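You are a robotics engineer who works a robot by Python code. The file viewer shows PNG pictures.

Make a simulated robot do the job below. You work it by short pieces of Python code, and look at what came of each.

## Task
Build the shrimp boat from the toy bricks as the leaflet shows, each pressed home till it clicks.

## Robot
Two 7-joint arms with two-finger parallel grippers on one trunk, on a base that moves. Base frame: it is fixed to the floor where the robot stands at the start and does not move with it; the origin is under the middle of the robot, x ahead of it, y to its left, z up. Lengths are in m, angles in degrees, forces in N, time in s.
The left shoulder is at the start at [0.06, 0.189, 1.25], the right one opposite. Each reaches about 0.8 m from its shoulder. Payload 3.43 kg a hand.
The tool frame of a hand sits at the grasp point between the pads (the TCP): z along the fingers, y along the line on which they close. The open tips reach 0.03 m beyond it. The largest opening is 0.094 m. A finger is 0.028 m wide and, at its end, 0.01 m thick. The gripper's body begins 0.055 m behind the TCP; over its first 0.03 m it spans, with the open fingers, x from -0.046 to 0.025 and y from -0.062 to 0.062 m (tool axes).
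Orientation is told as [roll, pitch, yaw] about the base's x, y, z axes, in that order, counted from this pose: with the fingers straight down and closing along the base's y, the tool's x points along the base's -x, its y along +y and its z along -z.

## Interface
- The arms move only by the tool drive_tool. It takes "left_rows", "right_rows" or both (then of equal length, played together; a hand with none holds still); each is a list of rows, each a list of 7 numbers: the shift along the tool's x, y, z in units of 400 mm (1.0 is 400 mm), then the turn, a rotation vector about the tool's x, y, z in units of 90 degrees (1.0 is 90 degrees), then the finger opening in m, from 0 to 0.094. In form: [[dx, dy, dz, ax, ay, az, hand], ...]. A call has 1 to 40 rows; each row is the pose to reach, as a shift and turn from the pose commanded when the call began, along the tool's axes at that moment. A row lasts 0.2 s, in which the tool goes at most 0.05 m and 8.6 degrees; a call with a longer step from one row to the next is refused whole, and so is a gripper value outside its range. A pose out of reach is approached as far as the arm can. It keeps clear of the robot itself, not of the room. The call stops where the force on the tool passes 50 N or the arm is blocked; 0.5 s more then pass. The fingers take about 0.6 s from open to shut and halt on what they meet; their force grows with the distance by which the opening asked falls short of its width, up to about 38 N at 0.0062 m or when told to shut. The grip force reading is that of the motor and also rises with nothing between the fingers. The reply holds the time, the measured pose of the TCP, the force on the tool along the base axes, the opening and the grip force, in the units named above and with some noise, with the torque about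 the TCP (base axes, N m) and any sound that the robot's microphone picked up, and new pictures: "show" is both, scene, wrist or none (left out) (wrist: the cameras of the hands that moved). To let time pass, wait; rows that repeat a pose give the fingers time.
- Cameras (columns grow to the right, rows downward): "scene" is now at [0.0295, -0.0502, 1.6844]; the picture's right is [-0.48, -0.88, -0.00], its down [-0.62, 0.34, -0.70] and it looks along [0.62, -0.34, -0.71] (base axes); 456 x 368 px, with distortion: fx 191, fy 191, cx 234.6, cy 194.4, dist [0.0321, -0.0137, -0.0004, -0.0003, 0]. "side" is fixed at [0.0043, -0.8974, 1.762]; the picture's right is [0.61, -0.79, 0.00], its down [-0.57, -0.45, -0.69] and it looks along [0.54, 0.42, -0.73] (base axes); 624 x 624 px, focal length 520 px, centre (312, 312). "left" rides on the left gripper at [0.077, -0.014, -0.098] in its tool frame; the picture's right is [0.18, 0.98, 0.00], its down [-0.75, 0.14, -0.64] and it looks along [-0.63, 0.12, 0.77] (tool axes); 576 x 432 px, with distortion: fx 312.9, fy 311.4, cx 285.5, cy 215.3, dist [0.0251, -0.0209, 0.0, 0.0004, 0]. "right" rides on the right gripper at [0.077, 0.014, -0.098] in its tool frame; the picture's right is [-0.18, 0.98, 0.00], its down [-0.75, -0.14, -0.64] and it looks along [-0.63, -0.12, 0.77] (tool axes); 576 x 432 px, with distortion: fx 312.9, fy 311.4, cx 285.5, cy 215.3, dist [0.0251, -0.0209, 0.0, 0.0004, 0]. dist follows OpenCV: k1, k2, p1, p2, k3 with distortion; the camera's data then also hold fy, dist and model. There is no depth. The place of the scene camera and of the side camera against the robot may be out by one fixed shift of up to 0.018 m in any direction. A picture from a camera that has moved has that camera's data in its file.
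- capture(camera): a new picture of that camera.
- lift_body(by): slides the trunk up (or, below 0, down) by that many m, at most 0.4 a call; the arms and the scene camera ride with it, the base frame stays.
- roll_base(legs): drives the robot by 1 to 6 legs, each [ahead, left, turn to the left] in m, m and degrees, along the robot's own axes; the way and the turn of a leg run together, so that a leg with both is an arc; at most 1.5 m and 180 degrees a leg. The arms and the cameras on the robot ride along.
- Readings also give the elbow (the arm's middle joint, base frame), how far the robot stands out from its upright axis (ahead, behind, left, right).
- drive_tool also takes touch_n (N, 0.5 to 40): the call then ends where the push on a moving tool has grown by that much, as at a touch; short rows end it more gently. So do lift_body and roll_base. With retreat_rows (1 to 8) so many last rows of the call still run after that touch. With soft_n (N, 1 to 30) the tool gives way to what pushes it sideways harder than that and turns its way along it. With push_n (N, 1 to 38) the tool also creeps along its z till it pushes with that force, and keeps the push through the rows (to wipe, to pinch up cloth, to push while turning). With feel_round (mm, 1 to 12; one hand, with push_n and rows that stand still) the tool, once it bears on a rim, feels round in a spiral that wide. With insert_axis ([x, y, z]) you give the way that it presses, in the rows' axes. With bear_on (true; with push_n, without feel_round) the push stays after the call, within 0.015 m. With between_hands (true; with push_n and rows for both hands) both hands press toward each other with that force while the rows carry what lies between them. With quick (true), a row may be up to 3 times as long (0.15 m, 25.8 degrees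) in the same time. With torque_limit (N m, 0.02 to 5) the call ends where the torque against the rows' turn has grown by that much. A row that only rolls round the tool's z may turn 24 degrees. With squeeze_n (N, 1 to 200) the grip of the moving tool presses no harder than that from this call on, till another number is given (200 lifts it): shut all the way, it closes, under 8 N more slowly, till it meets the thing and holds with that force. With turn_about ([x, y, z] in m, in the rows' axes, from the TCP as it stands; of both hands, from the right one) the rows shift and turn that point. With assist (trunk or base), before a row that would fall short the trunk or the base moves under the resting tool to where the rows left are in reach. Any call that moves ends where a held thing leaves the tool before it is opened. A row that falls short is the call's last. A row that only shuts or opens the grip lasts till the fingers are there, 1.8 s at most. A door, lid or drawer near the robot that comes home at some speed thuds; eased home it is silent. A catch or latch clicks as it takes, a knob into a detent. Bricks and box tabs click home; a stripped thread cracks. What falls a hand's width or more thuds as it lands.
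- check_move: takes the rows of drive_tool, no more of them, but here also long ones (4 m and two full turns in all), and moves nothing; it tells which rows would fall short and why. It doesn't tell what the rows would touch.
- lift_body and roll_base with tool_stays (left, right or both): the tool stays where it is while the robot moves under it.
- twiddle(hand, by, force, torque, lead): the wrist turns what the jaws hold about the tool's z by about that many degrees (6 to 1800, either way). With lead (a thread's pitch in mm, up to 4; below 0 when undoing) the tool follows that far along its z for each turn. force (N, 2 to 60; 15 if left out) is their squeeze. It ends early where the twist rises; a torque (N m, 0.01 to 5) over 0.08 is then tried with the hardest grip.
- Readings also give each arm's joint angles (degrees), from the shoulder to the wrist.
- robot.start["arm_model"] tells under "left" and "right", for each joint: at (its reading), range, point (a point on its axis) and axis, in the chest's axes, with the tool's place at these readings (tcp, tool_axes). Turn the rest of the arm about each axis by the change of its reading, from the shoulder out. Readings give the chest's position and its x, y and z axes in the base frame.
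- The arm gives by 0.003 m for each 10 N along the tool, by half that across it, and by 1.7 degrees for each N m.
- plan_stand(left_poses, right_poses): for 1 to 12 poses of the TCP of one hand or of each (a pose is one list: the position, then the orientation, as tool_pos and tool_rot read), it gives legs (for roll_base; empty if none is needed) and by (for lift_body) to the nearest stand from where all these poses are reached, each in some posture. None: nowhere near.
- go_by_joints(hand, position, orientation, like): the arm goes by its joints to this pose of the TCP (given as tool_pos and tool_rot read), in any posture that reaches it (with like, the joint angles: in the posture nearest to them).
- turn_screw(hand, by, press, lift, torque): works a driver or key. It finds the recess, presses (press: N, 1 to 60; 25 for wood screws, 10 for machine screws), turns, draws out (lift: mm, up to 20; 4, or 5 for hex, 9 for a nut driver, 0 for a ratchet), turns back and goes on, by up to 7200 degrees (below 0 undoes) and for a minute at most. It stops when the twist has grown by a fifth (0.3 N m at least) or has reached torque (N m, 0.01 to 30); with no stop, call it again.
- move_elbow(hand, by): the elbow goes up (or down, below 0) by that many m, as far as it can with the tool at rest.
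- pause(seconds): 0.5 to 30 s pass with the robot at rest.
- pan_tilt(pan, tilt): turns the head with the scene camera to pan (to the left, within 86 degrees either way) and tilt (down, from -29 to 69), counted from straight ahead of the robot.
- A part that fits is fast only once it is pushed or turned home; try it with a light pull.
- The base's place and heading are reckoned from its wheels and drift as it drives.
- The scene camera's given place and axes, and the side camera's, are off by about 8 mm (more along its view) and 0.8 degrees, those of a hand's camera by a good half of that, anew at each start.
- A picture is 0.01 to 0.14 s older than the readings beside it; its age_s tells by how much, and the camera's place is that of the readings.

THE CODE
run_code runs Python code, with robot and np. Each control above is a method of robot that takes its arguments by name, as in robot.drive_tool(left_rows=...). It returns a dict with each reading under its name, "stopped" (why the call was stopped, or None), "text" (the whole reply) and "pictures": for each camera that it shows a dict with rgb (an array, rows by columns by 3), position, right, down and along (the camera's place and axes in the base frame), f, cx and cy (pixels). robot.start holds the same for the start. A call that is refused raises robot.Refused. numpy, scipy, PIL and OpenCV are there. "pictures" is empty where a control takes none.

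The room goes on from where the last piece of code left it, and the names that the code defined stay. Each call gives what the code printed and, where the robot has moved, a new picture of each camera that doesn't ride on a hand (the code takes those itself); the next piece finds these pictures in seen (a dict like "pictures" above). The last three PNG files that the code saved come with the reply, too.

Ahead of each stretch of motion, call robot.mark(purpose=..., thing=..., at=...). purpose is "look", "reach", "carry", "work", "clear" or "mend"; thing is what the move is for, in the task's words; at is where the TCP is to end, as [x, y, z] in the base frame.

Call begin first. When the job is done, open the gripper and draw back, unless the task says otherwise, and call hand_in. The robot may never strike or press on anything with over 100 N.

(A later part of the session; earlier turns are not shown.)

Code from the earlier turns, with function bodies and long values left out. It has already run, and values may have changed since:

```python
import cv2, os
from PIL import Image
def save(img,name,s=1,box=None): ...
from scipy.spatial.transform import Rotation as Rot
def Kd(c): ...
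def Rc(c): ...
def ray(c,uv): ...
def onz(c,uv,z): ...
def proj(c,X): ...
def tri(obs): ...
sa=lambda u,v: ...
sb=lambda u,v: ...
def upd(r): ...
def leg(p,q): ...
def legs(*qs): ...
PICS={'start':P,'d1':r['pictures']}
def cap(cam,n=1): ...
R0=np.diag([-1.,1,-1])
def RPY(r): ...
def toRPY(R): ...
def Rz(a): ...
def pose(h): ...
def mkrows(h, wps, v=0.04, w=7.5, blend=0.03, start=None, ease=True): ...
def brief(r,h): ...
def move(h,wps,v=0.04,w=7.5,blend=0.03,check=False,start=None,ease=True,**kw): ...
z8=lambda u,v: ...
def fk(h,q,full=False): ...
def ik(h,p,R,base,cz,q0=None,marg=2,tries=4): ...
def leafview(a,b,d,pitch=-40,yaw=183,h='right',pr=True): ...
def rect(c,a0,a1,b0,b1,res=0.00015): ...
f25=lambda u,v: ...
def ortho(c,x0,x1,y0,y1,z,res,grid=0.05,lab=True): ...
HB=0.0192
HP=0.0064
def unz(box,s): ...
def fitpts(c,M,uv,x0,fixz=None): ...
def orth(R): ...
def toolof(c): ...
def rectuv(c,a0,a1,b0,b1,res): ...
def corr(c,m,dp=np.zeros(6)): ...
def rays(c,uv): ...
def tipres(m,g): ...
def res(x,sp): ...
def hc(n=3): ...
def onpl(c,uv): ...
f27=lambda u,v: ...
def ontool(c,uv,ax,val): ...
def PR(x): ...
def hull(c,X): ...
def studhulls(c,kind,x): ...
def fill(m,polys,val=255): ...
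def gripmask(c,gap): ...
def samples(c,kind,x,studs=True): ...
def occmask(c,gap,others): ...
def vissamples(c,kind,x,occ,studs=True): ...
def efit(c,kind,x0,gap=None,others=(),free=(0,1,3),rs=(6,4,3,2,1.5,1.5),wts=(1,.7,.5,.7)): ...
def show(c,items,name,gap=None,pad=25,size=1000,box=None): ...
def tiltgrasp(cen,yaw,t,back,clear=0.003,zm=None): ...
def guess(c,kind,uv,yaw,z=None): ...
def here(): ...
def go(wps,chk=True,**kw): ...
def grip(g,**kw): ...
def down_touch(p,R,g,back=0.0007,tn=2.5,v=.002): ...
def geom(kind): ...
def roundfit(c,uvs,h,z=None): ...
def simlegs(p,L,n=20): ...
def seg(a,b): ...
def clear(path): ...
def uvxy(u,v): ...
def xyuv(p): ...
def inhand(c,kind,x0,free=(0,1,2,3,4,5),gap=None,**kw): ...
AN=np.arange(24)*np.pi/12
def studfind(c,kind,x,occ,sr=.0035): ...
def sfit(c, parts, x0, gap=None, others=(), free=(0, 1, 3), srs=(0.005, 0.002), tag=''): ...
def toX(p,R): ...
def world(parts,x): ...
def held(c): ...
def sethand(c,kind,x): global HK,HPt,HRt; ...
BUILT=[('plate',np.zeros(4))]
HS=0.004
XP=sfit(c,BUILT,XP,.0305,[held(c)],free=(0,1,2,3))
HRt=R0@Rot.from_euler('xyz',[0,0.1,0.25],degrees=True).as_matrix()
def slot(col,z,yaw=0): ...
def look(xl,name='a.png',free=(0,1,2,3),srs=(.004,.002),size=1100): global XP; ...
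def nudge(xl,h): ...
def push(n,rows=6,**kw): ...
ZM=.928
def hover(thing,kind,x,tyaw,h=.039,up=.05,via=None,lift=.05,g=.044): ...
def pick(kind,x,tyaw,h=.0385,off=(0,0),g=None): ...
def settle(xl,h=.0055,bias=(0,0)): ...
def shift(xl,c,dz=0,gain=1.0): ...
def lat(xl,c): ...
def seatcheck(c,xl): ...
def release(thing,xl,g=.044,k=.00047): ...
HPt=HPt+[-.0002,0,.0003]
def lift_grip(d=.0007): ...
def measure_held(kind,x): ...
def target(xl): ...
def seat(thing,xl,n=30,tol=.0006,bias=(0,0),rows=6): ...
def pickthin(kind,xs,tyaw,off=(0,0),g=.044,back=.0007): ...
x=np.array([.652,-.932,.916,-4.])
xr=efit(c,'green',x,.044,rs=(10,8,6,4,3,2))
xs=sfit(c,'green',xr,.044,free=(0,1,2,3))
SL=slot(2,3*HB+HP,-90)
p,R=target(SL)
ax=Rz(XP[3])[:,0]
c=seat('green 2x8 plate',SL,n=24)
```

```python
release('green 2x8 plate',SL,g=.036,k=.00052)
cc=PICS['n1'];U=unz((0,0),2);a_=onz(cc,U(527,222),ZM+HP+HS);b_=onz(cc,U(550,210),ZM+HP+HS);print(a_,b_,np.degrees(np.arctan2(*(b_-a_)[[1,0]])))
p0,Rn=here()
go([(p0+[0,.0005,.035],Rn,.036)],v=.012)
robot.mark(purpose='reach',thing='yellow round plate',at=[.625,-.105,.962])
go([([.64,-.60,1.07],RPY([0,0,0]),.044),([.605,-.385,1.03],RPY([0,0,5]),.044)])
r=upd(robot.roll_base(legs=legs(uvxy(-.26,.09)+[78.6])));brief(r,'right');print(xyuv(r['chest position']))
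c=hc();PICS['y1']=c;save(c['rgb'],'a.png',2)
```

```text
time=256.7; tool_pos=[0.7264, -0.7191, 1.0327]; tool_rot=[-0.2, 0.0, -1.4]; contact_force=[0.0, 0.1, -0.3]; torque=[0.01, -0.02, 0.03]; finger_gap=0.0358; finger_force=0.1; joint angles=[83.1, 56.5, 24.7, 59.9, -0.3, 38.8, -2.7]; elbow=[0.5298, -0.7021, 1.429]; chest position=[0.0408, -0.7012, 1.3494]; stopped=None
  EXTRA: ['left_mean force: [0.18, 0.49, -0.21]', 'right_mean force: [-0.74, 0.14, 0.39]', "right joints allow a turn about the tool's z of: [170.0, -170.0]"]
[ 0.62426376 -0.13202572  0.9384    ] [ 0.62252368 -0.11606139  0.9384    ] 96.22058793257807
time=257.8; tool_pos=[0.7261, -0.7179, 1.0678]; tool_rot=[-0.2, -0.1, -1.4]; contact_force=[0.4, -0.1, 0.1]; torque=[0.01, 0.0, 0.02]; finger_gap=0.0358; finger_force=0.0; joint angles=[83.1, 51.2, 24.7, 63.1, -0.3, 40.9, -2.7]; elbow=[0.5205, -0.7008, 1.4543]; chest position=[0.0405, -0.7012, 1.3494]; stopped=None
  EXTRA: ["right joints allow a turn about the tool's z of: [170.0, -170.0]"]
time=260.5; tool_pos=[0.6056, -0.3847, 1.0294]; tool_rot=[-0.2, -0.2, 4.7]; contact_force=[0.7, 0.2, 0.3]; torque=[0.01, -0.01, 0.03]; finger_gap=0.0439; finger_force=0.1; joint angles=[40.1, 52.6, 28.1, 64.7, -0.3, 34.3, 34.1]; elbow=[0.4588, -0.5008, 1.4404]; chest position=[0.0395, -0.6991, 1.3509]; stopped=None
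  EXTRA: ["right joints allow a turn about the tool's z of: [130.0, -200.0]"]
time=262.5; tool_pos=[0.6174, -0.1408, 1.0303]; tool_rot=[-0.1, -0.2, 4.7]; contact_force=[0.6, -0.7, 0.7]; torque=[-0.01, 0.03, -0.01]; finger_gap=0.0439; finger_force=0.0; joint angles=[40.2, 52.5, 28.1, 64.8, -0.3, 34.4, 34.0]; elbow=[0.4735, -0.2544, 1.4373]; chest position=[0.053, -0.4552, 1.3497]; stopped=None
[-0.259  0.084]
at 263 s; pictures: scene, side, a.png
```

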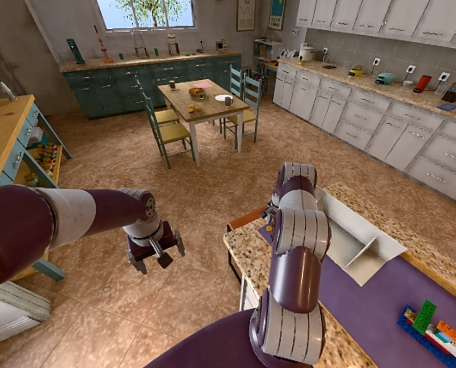

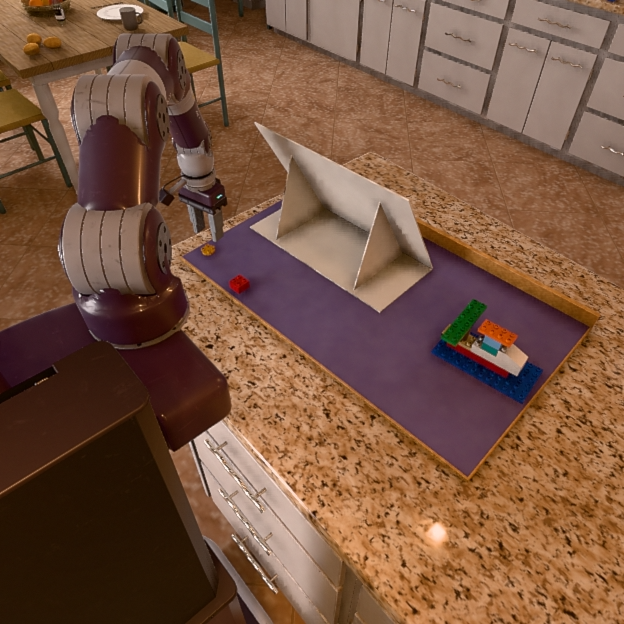

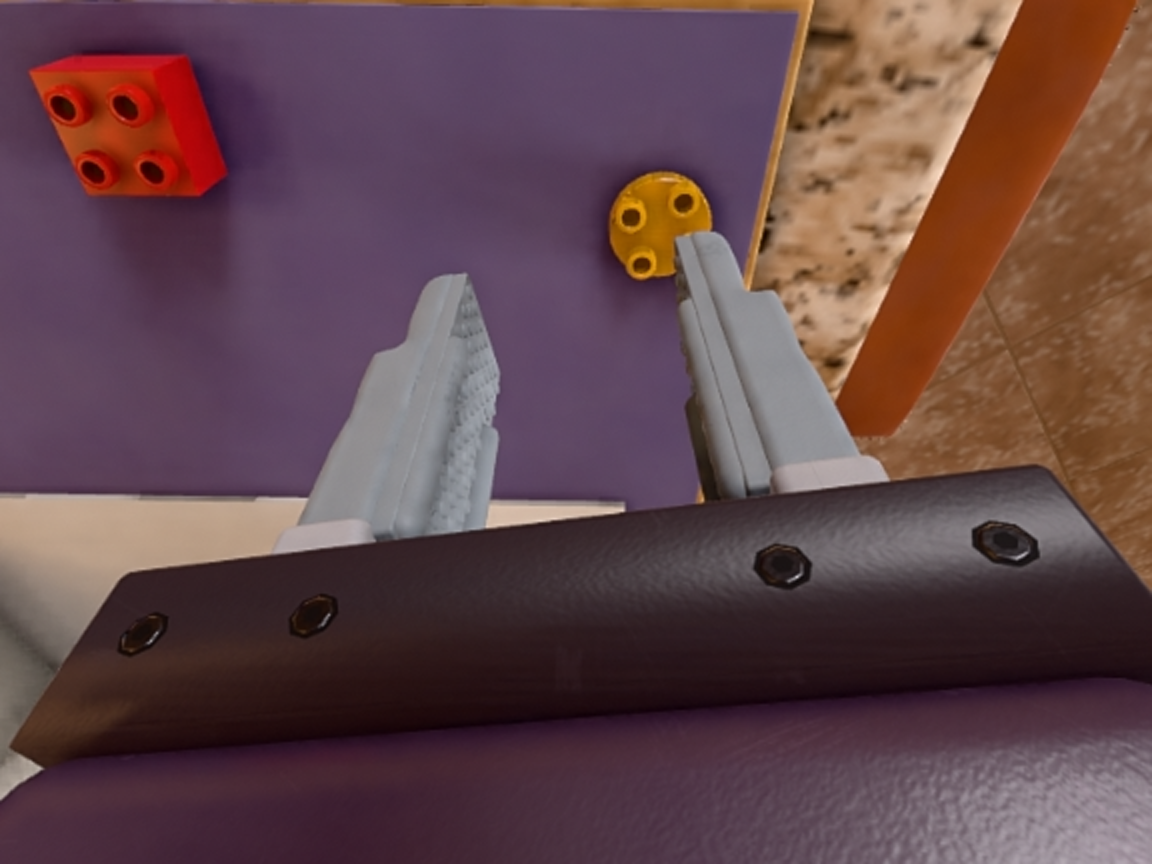

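```python
a_=onz(c,U(631,216),ZM+HP+HS);b_=onz(c,U(684,202),ZM+HP+HS);d_=onz(c,U(642,265),ZM+HP+HS)
cen=(b_+d_)/2;yw=np.degrees(np.arctan2(*(b_-a_)[[1,0]]))-90;print(cen,yw,onz(c,U(756,230),ZM))
xs=sfit(c,'yellow',[cen[0],cen[1],ZM,yw],.044,srs=(.003,.002))
c=pickthin('yellow',xs,xs[3],g=.041)
```

```text
[ 0.62954729 -0.11398811  0.9384    ] 9.553500965419076 [ 0.6355011  -0.08286487  0.928     ]
yellow studs 3 [ 0.6296 -0.1142  0.928 ] [10.07  0.    0.  ] med/max px 0.0 0.0
time=264.2; tool_pos=[0.6279, -0.1142, 0.9672]; tool_rot=[-0.1, 0.0, 10.1]; contact_force=[0.4, 1.1, -0.2]; torque=[-0.01, -0.01, -0.02]; finger_gap=0.0409; finger_force=0.0; joint angles=[38.8, 68.4, 23.2, 51.8, -0.2, 36.5, 29.9]; elbow=[0.4797, -0.2377, 1.3684]; chest position=[0.0528, -0.4522, 1.3502]; stopped=None
  EXTRA: ["right joints allow a turn about the tool's z of: [140.0, -200.0]"]
time=265.6; tool_pos=[0.629, -0.1136, 0.9623]; tool_rot=[0.0, 0.0, 10.1]; contact_force=[-0.6, 0.0, 1.1]; torque=[0.04, 0.05, -0.02]; finger_gap=0.0409; finger_force=0.1; joint angles=[38.8, 69.4, 23.0, 51.1, 0.0, 36.4, 29.8]; elbow=[0.4799, -0.2364, 1.3636]; chest position=[0.0526, -0.4524, 1.3501]; stopped=stopped in row 5 (right hand): the force on the tool changed by as much as was asked; the commanded pose now lies on the row's line, as far along as the tool got
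  EXTRA: ["right joints allow a turn about the tool's z of: [140.0, -200.0]", "stopped in row 5 (right hand): the force on the tool changed by as much as was asked; the commanded pose now lies on the row's line, as far along as the tool got"]
touch z 0.9615055153997177
time=266.2; tool_pos=[0.628, -0.1123, 0.9631]; tool_rot=[-0.1, 0.1, 10.1]; contact_force=[0.5, 0.7, 0.3]; torque=[-0.02, -0.02, 0.01]; finger_gap=0.0303; finger_force=37.8; joint angles=[38.7, 69.4, 22.9, 51.1, 0.0, 36.6, 29.9]; elbow=[0.4814, -0.2368, 1.3681]; chest position=[0.053, -0.4522, 1.3501]; stopped=None
  EXTRA: ["right joints allow a turn about the tool's z of: [140.0, -200.0]"]
yellow studs 4 [ 0.6318 -0.1125  0.9275] [10.44  0.    0.  ] med/max px 0.33 1.8
  in tool mm [-1.95 -0.05 34.  ] rot [ 0.14 -0.05  0.23]
yellow studs 4 [ 0.6301 -0.1125  0.9302] [10.92  0.    0.  ] med/max px 0.14 1.1
  in tool mm [-0.27  0.16 31.23] rot [ 0.14 -0.05  0.71]
yellow fit [ 0.6299 -0.1129  0.9306] [10.44] n 72 med px 0.51
  in tool mm [ 2.000e-02 -1.100e-01  3.087e+01] rot [ 0.14 -0.05  0.23]
mean
  in tool mm [-0.73 -0.   32.04] rot [ 0.14 -0.05  0.39]
b.png box (242, 109, 337, 204) scale 6
at 266 s; pictures: scene, side, b.png
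```

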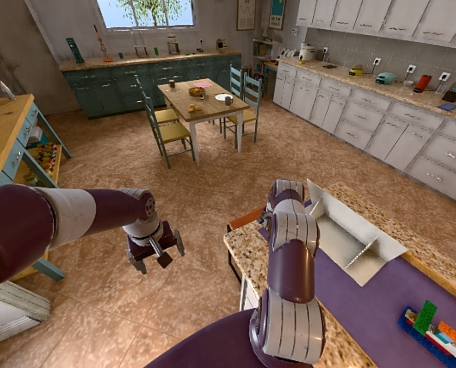

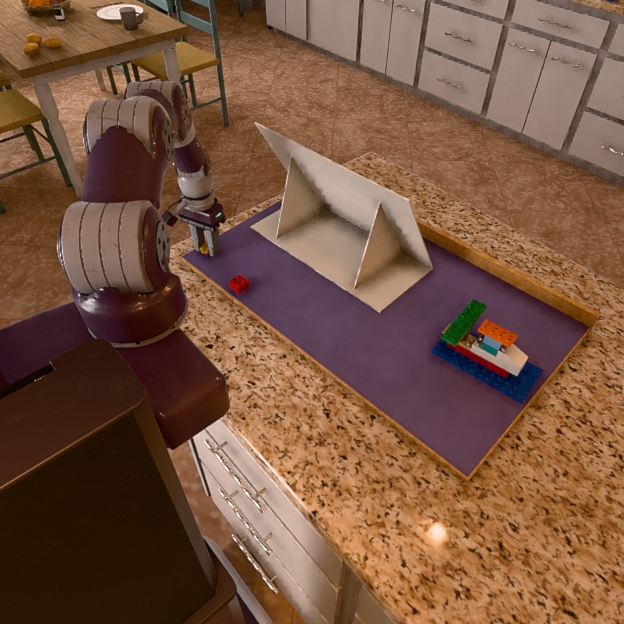

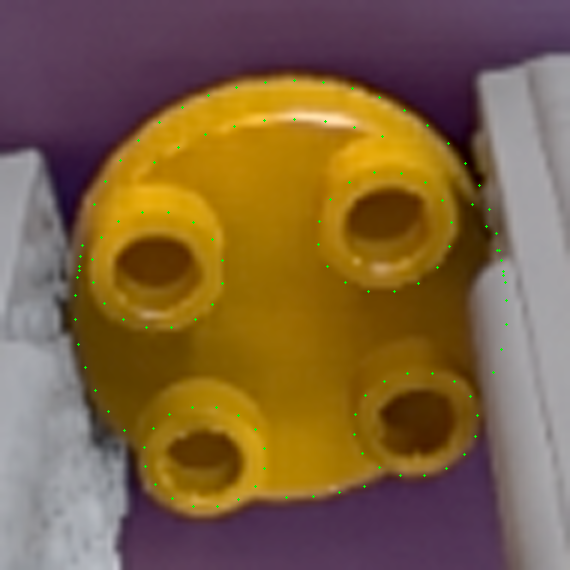

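```python
U=unz((242,109),6);z=c['tp'][2]-.0337
y=roundfit(c,[U(*q) for q in[(157,270),(387,226),(204,466),(417,423)]],HP,z);sethand(c,'yellow',y)
e=efit(c,'yellow',y,None,free=(0,1),rs=(2,1.5,1.5),wts=(1,0,0,1));sethand(c,'yellow',e)
m=(y+e)/2;sethand(c,'yellow',m);show(c,[('yellow',m)],'b.png',None,size=700,pad=12)
robot.mark(purpose='carry',thing='yellow round plate',at=[.727,-.718,1.039])
go([(c['tp']+[0,0,.05],c['tR'],0),([.64,-.44,1.095],RPY([0,0,0]),0)])
r=upd(robot.roll_base(legs=legs(uvxy(-.232,-.13)+[78.6])));brief(r,'right');print(xyuv(r['chest position']))
SL=slot(2,3*HB+2*HP,-90);XP[2]=ZM
c=look(SL,srs=(.007,.003,.002),size=1400)
```

```text
stud r [0.0116 0.012  0.0122 0.0114]
  in tool mm [-1.73 -0.11 33.7 ] rot [ 0.14 -0.05  1.3 ]
yellow fit [ 0.631  -0.1131  0.9278] [11.51] n 36 med px 0.29
  in tool mm [-1.07 -0.49 33.7 ] rot [ 0.14 -0.05  1.3 ]
  in tool mm [-1.4 -0.3 33.7] rot [ 0.14 -0.05  1.3 ]
b.png box (242, 109, 337, 204) scale 7
time=268.9; tool_pos=[0.6366, -0.4438, 1.0933]; tool_rot=[0.0, 0.2, -0.2]; contact_force=[-0.1, 0.3, -0.3]; torque=[0.01, 0.0, -0.03]; finger_gap=0.0303; finger_force=37.2; joint angles=[80.4, 28.7, 36.4, 87.9, 0.0, 27.0, -1.6]; elbow=[0.4826, -0.4395, 1.5282]; chest position=[0.053, -0.4532, 1.3508]; stopped=None
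  EXTRA: ["right joints allow a turn about the tool's z of: [170.0, -170.0]"]
time=271.2; tool_pos=[0.6212, -0.6606, 1.0938]; tool_rot=[0.0, 0.1, -0.3]; contact_force=[-0.4, -1.1, -0.3]; torque=[0.01, -0.02, 0.0]; finger_gap=0.0303; finger_force=37.9; joint angles=[80.4, 28.7, 36.4, 87.9, 0.0, 27.0, -1.5]; elbow=[0.4679, -0.653, 1.5271]; chest position=[0.0354, -0.6671, 1.3502]; stopped=None
[-0.234 -0.127]
model studs 14 [ 0.7249 -0.7813  0.9275] [88.78  0.    0.  ] med/max px 0.08 0.4
to go mm (plate axes) [ -55.5  -104.16  -55.13] deg [-0.15  0.22 -2.08]
a.png box (50, 96, 344, 298) scale 4
at 271 s; pictures: scene, side, b.png, a.png
```

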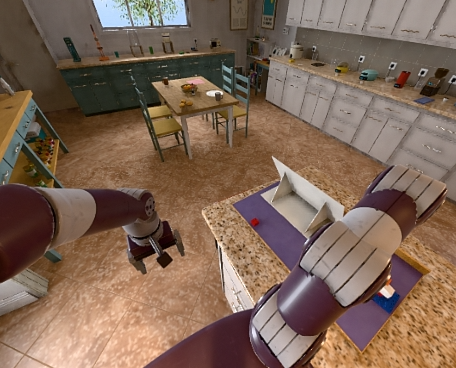

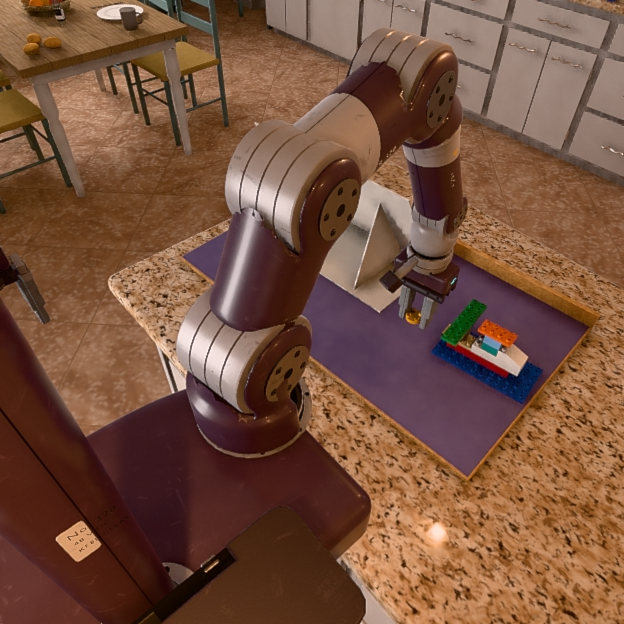

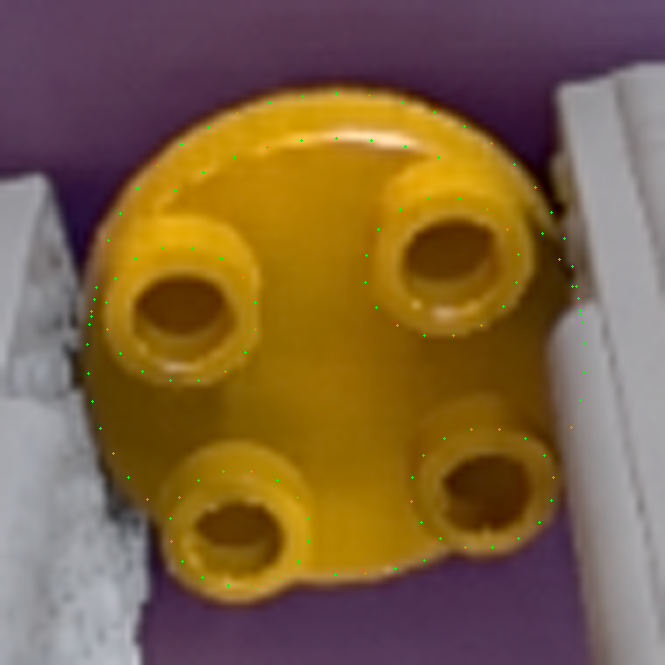

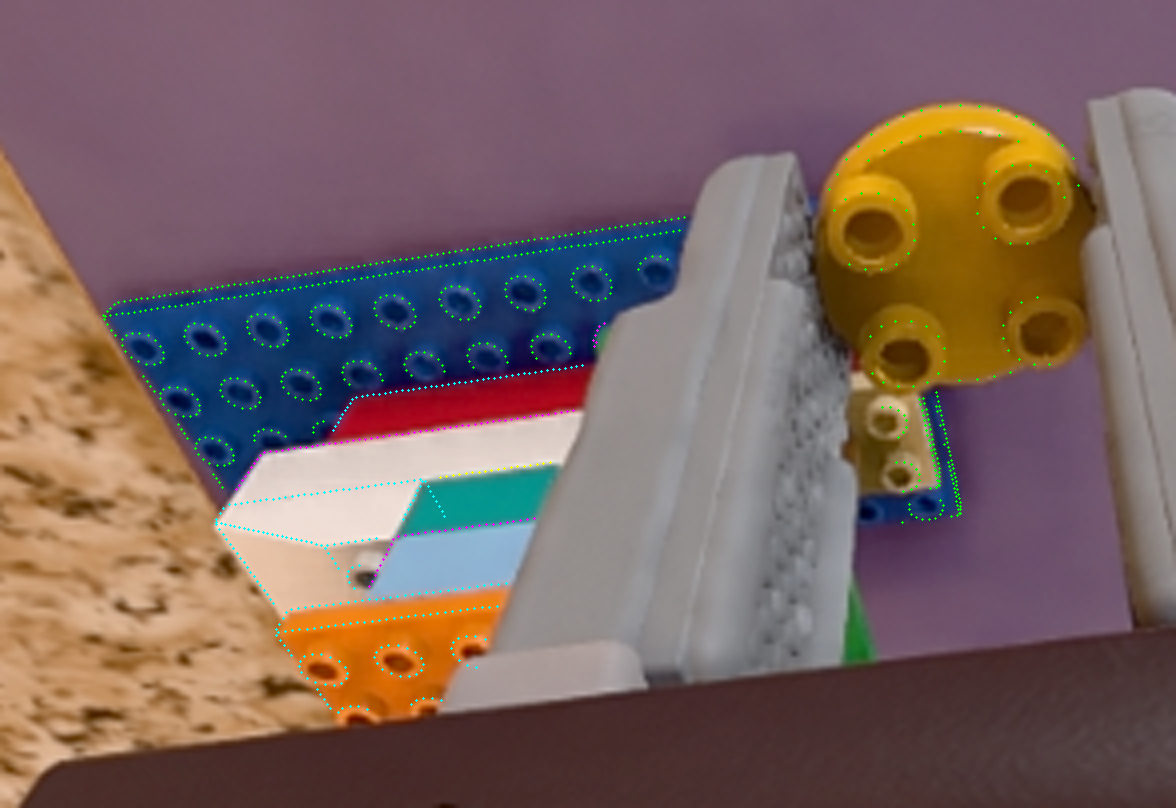

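```python
c=hc(8);keep=(HK,HPt.copy(),HRt.copy());x0=held(c)[1]
for fr in((0,1,3),(0,1,2,3),(0,1,2,3,5)):
    y=sfit(c,'yellow',x0,None,free=fr,srs=(.002,.002));sethand(c,'yellow',y)
    e=efit(c,'yellow',x0,None,free=fr,rs=(2,1.5,1.5),wts=(1,.5,1,1));sethand(c,'yellow',e)
HK,HPt,HRt=keep
p,R=PR(x0);g=np.arange(-.02,.02,.00004)
X=np.stack(np.broadcast_arrays(g[:,None],g[None,:],HP+HS),-1).reshape(-1,3)@R.T+p
uv=proj(c,X).reshape(len(g),len(g),2).astype(np.float32);im=cv2.remap(c['rgb'],uv[...,0],uv[...,1],cv2.INTER_CUBIC)
im=(255*np.clip(im/200.,0,1)**.8).astype(np.uint8)
for a in(300,700):
    for b in(300,700):
        for rr in(70,115):
            for t in AN:cv2.circle(im,(int(a+rr*np.cos(t)),int(b+rr*np.sin(t))),1,(0,255,255),-1)
Image.fromarray(im).save('a.png')
```

```text
yellow studs 4 [ 0.624  -0.6594  1.0591] [0.15 0.22 0.15] med/max px 0.19 1.8
  in tool mm [-1.77 -0.14 33.7 ] rot [ 0.14 -0.05  0.59]
yellow fit [ 0.6234 -0.6597  1.0591] [-1.36  0.22  0.15] n 101 med px 0.48
  in tool mm [-1.17 -0.51 33.7 ] rot [ 0.15 -0.05 -0.93]
yellow studs 4 [ 0.6229 -0.6591  1.061 ] [0.24 0.22 0.15] med/max px 0.09 1.3
  in tool mm [-0.65  0.09 31.83] rot [ 0.14 -0.05  0.67]
yellow fit [ 0.6224 -0.6594  1.0617] [1.4  0.22 0.15] n 105 med px 0.38
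  in tool mm [-0.12 -0.2  31.08] rot [ 0.14 -0.05  1.83]
yellow studs 4 [ 0.6235 -0.659   1.0613] [ 0.94  0.22 -4.68] med/max px 0.19 0.9
  in tool mm [-1.23  0.21 31.51] rot [ 0.14 -4.88  1.38]
yellow fit [ 0.6223 -0.6595  1.0611] [0.63 0.22 2.32] n 105 med px 0.35
  in tool mm [-0.12 -0.28 31.71] rot [0.14 2.12 1.06]
at 271 s; pictures: a.png
```

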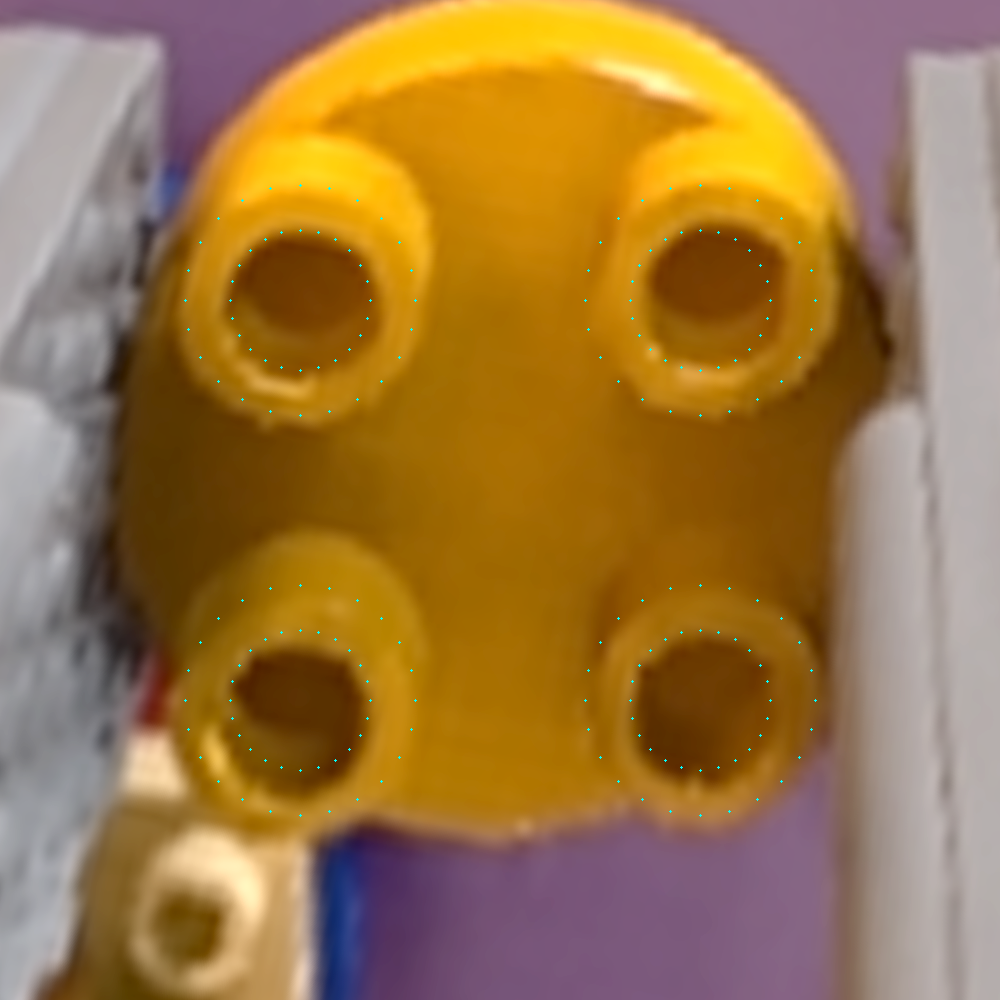

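```python
p,R=PR(x0);Q=np.array([(301,307),(719,299),(293,720),(709,711)],float)
uvq=proj(c,np.c_[Q[:,1]*.00004-.02,Q[:,0]*.00004-.02,np.full(4,HP+HS)]@R.T+p)
y,e=fitpts(c,[[-.008,-.008,HP+HS],[-.008,.008,HP+HS],[.008,-.008,HP+HS],[.008,.008,HP+HS]],uvq,x0[:4]);print(e);sethand(c,'yellow',y)
show(c,[('yellow',y)],'a.png',None,size=900,pad=15)
s=cap('side',4);save(s['rgb'],'b.png',14,(385,280,450,340))
sfit(PICS['y1'],'yellow',xs,.044,srs=(.002,),free=(0,1,2,3))
```

```text
0.3654054193545255
  in tool mm [ 0.66  0.31 29.58] rot [-0.08 -0.2   1.04]
a.png box (238, 106, 341, 208) scale 8
yellow studs 3 [ 0.6296 -0.1142  0.928 ] [10.07  0.    0.  ] med/max px 0.0 0.0
at 271 s; pictures: a.png, b.png
```

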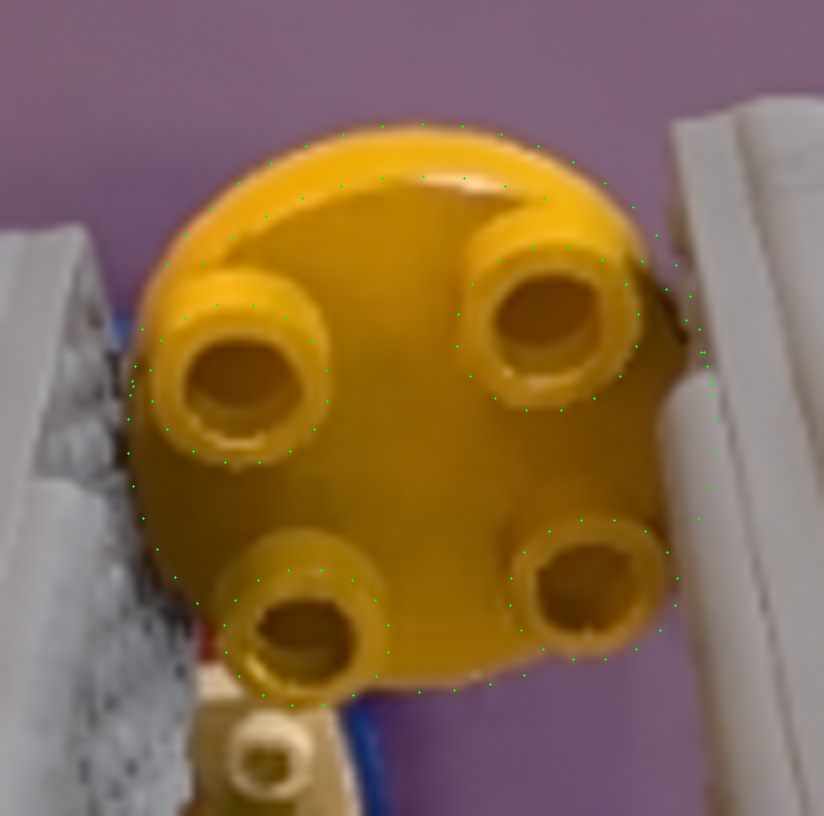

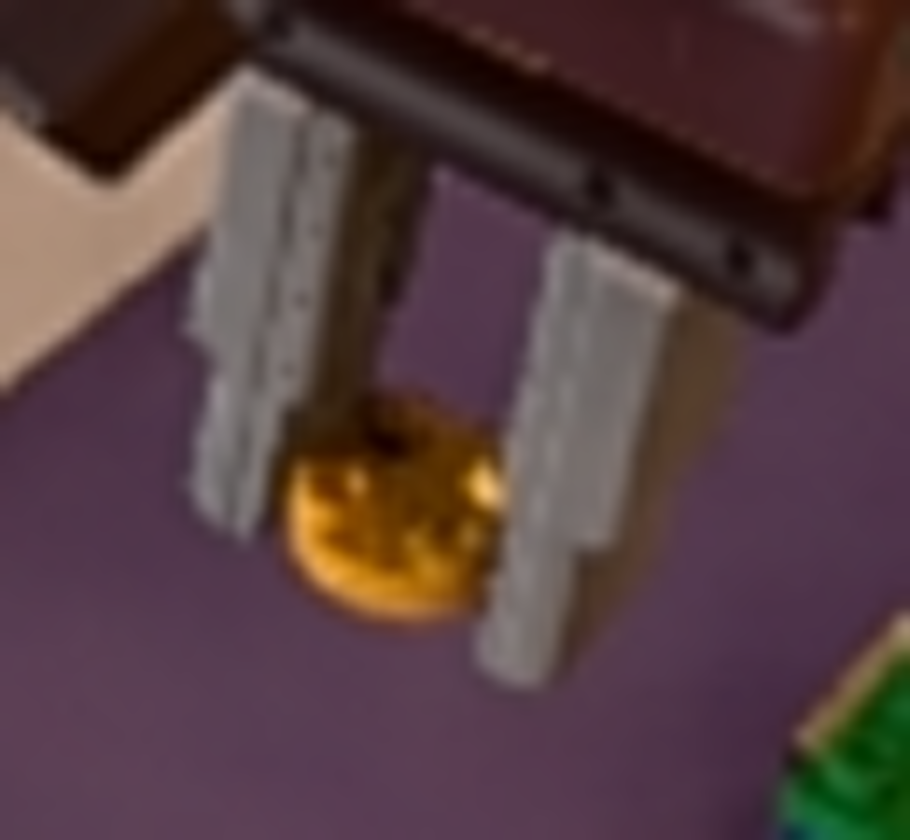

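```python
HPt=np.array([.00015,-.0001,.0306]);HRt=R0@Rot.from_euler('xyz',[0,0,1.0],degrees=True).as_matrix()
CORR=np.array([-.0001,-.0005,-.0004])
p,R=target(SL);ax=Rz(XP[3])[:,0]
robot.mark(purpose='carry',thing='yellow round plate',at=p.tolist())
go([(p+ax*.003+[0,0,.04],R,0),(p+ax*.003+[0,0,.014],R,0)],v=.03,blend=.015)
c=look(SL,name='b.png')
settle(SL,h=.008);c=look(SL)
```

```text
time=272.8; tool_pos=[0.7269, -0.7135, 1.0513]; tool_rot=[-0.1, -0.1, -2.1]; contact_force=[0.8, -0.1, 0.1]; torque=[0.03, 0.01, 0.0]; finger_gap=0.0303; finger_force=38.2; joint angles=[86.2, 55.0, 23.9, 59.9, -0.1, 41.0, -5.6]; elbow=[0.5198, -0.6829, 1.4395]; chest position=[0.0358, -0.6666, 1.3502]; stopped=None
  EXTRA: ["right joints allow a turn about the tool's z of: [170.0, -160.0]"]
model studs 33 [ 0.7252 -0.7818  0.9286] [88.79  0.    0.  ] med/max px 0.19 1.1
to go mm (plate axes) [ -5.46  -0.26 -15.1 ] deg [ 0.08 -0.18 -0.17]
b.png box (0, 0, 360, 262) scale 3
time=274.9; tool_pos=[0.7259, -0.7192, 1.0401]; tool_rot=[0.0, 0.0, -2.3]; contact_force=[-0.2, -0.5, -1.1]; torque=[0.01, 0.0, 0.02]; finger_gap=0.0303; finger_force=38.2; joint angles=[86.9, 56.9, 23.8, 58.6, 0.1, 40.5, -6.2]; elbow=[0.524, -0.688, 1.4283]; chest position=[0.0376, -0.6677, 1.3502]; stopped=stopped in row 8 (right hand): the force on the tool changed by as much as was asked; the commanded pose now lies on the row's line, as far along as the tool got
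  EXTRA: ["right joints allow a turn about the tool's z of: [170.0, -160.0]", "stopped in row 8 (right hand): the force on the tool changed by as much as was asked; the commanded pose now lies on the row's line, as far along as the tool got"]
model studs 33 [ 0.725  -0.7823  0.9288] [88.62  0.    0.  ] med/max px 0.26 1.2
to go mm (plate axes) [-0.2   0.21 -2.94] deg [-0.    0.06 -0.17]
a.png box (0, 0, 371, 275) scale 2
at 275 s; pictures: scene, side, b.png, a.png
```

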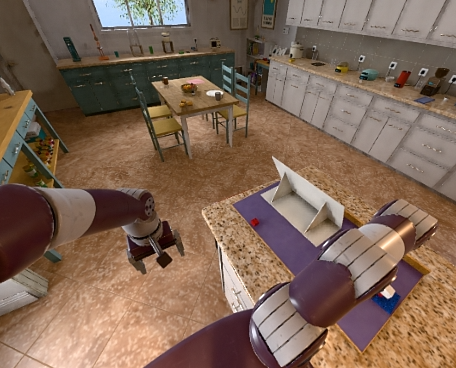

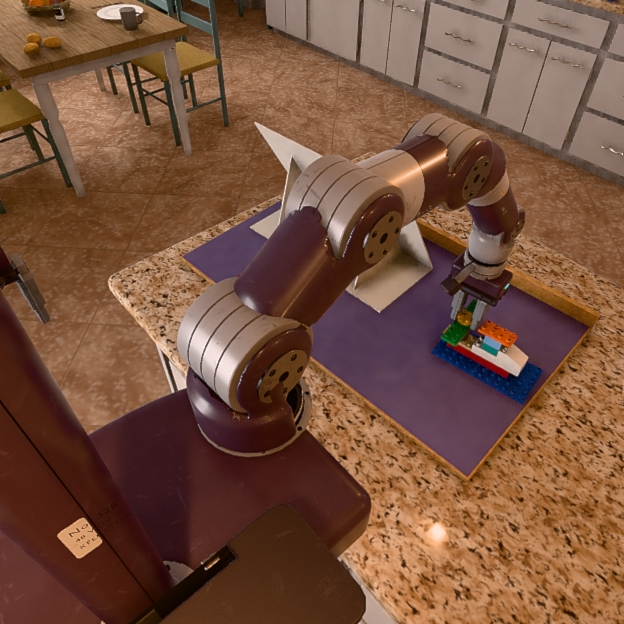

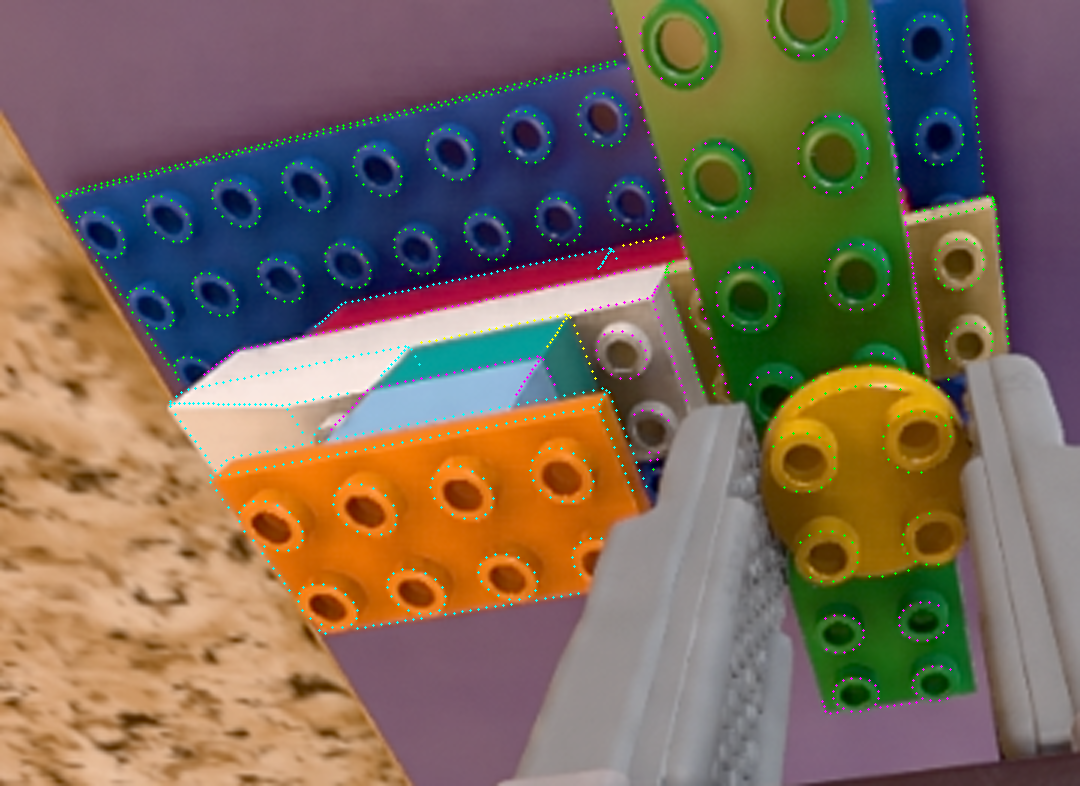

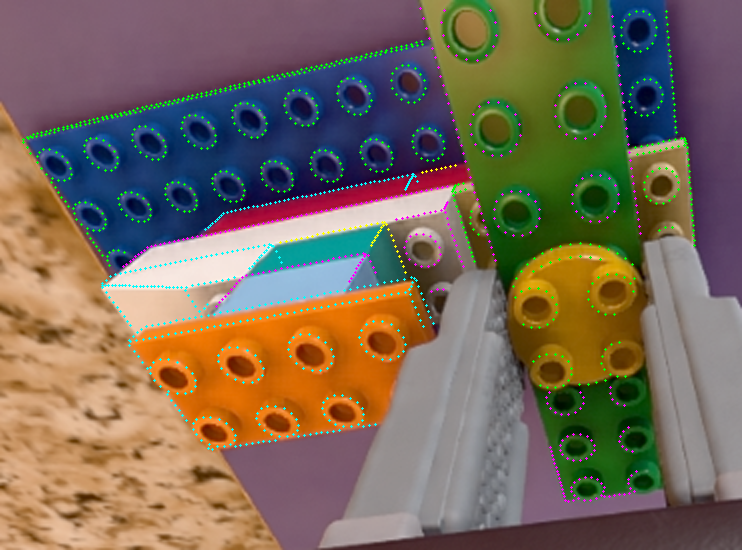

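```python
robot.mark(purpose='work',thing='yellow round plate',at=target(SL)[0].tolist())
r=push(22);c=look(SL,name=None);seatcheck(c,SL)
show(c,world(BUILT,XP)+[held(c)],'a.png',.0305,box=(210,70,370,280),size=1100)
```

```text
time=276.3; tool_pos=[0.7261, -0.7196, 1.0387]; tool_rot=[0.1, -0.3, -2.2]; contact_force=[-3.1, 1.0, 20.5]; torque=[-0.06, 0.12, 0.06]; finger_gap=0.0303; finger_force=37.8; joint angles=[86.9, 58.1, 23.4, 57.6, 0.0, 40.8, -6.2]; elbow=[0.5251, -0.6914, 1.4257]; chest position=[0.033, -0.6675, 1.3508]; stopped=None
  EXTRA: ['left_mean force: [0.28, -0.16, 0.0]', 'right_mean force: [-1.86, 0.73, 16.68]', "right joints allow a turn about the tool's z of: [170.0, -160.0]"]
model studs 33 [ 0.7241 -0.7828  0.9286] [88.65  0.    0.  ] med/max px 0.25 2.7
to go mm (plate axes) [-0.22  0.16 -2.25] deg [ 0.38 -0.02 -0.08]
yellow studs 4 [ 0.7271 -0.7185  1.0063] [-1.62 -0.02 -0.38] med/max px 0.19 1.3
brick vs seat [ 0.28 -1.48  0.9 ]
a.png box (210, 70, 370, 280) scale 5
at 276 s; pictures: scene, side, a.png
```

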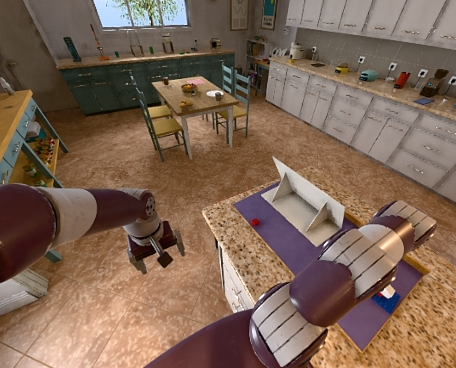

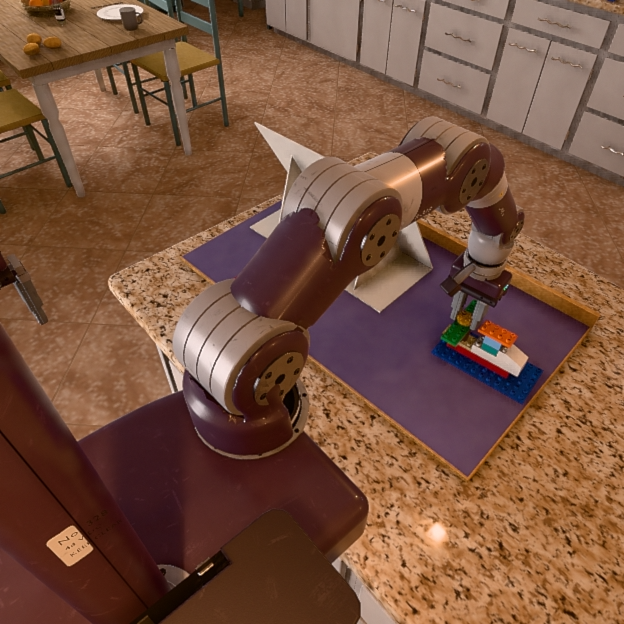

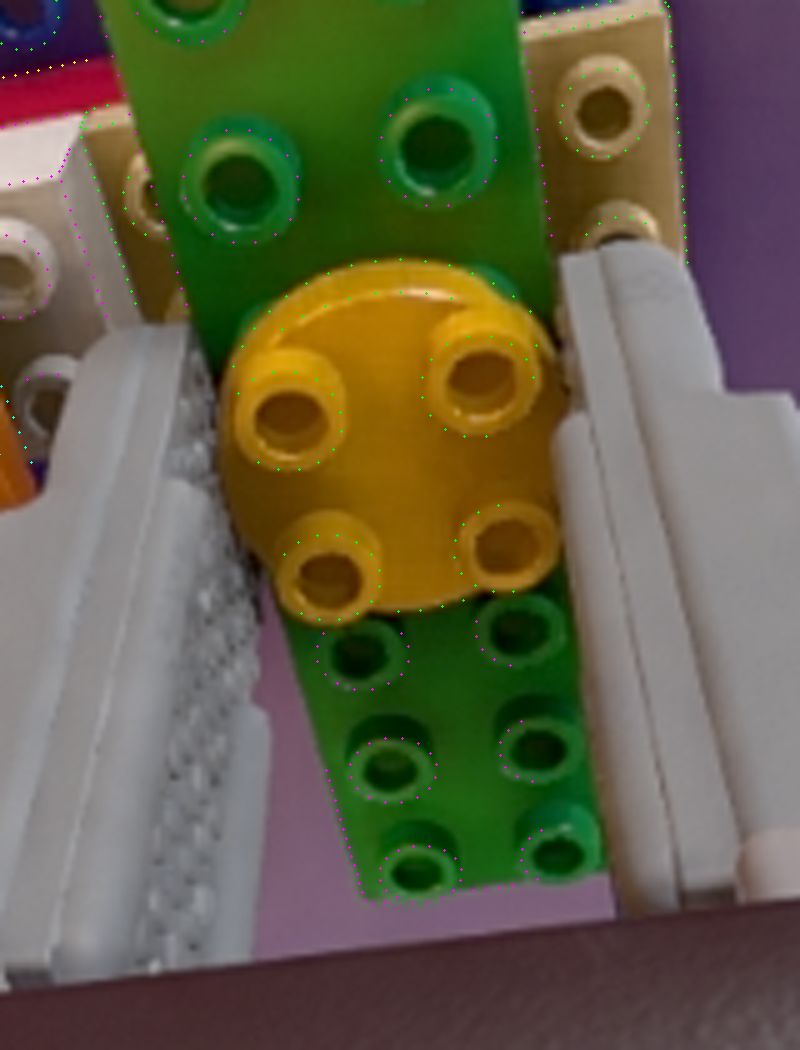

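```python
release('yellow round plate',SL,g=.037,k=.00052);BUILT.pop()
p0,Rn=here()
robot.mark(purpose='work',thing='yellow round plate',at=(p0+[0,0,.011]).tolist())
go([(p0+[0,0,.018],Rn,.037)],v=.008)
c=hc(4);PICS['y5']=c
ys=world([('yellow',SL)],XP)[0][1];ys[2]+=.003
XP=sfit(c,BUILT,XP,.037,[('yellow',ys)],free=(0,1,2,3),srs=(.004,.002))
ys=world([('yellow',SL)],XP)[0][1]
for dz in(.002,.004):
    y0=ys.copy();y0[2]+=dz
    a=sfit(c,'yellow',y0,None,srs=(.003,.002));b=efit(c,'yellow',y0,None,rs=(3,2,1.5),wts=(1,.5,1,1))
    print(dz,(Rz(XP[3]).T@(a[:3]-ys[:3])*1000).round(2),(Rz(XP[3]).T@(b[:3]-ys[:3])*1000).round(2))
y0=ys.copy();y0[2]+=.003
show(c,world(BUILT,XP)+[('yellow',y0)],'a.png',.037,box=(210,50,370,250),size=1100)
```

```text
time=277.6; tool_pos=[0.7263, -0.7204, 1.0386]; tool_rot=[0.0, 0.0, -2.3]; contact_force=[0.3, -0.4, 0.0]; torque=[0.05, 0.02, -0.02]; finger_gap=0.0376; finger_force=0.0; joint angles=[86.9, 57.1, 23.8, 58.5, -0.1, 40.6, -6.2]; elbow=[0.5204, -0.6873, 1.4278]; chest position=[0.0365, -0.666, 1.3509]; stopped=None
  EXTRA: ['left_mean force: [0.1, -0.04, -0.28]', 'right_mean force: [-0.19, 0.31, 0.62]', "right joints allow a turn about the tool's z of: [170.0, -160.0]", 'heard: pop']
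time=278.6; tool_pos=[0.7261, -0.7199, 1.0561]; tool_rot=[0.0, 0.0, -2.3]; contact_force=[0.3, 0.9, -0.6]; torque=[0.0, -0.02, -0.02]; finger_gap=0.0376; finger_force=0.0; joint angles=[87.0, 54.5, 23.6, 60.0, -0.1, 41.9, -6.3]; elbow=[0.5188, -0.689, 1.44]; chest position=[0.0363, -0.6658, 1.351]; stopped=None
  EXTRA: ["right joints allow a turn about the tool's z of: [170.0, -160.0]"]
 studs 36 [ 0.7243 -0.7831  0.9277] [88.31  0.    0.  ] med/max px 0.33 3.8
yellow studs 4 [ 0.7266 -0.72    1.0065] [-1.1  0.   0. ] med/max px 0.11 0.7
yellow fit [ 0.7266 -0.7203  1.0065] [-0.65  0.    0.  ] n 114 med px 0.39
0.002 [-0.89 -0.41  2.  ] [-1.15 -0.41  2.  ]
yellow studs 4 [ 0.7256 -0.7197  1.0085] [-0.76  0.    0.  ] med/max px 0.08 0.4
yellow fit [ 0.7257 -0.7201  1.0085] [0.12 0.   0.  ] n 117 med px 0.32
0.004 [-0.66  0.59  4.  ] [-1.07  0.45  4.  ]
a.png box (210, 50, 370, 250) scale 5
at 279 s; pictures: scene, side, a.png
```

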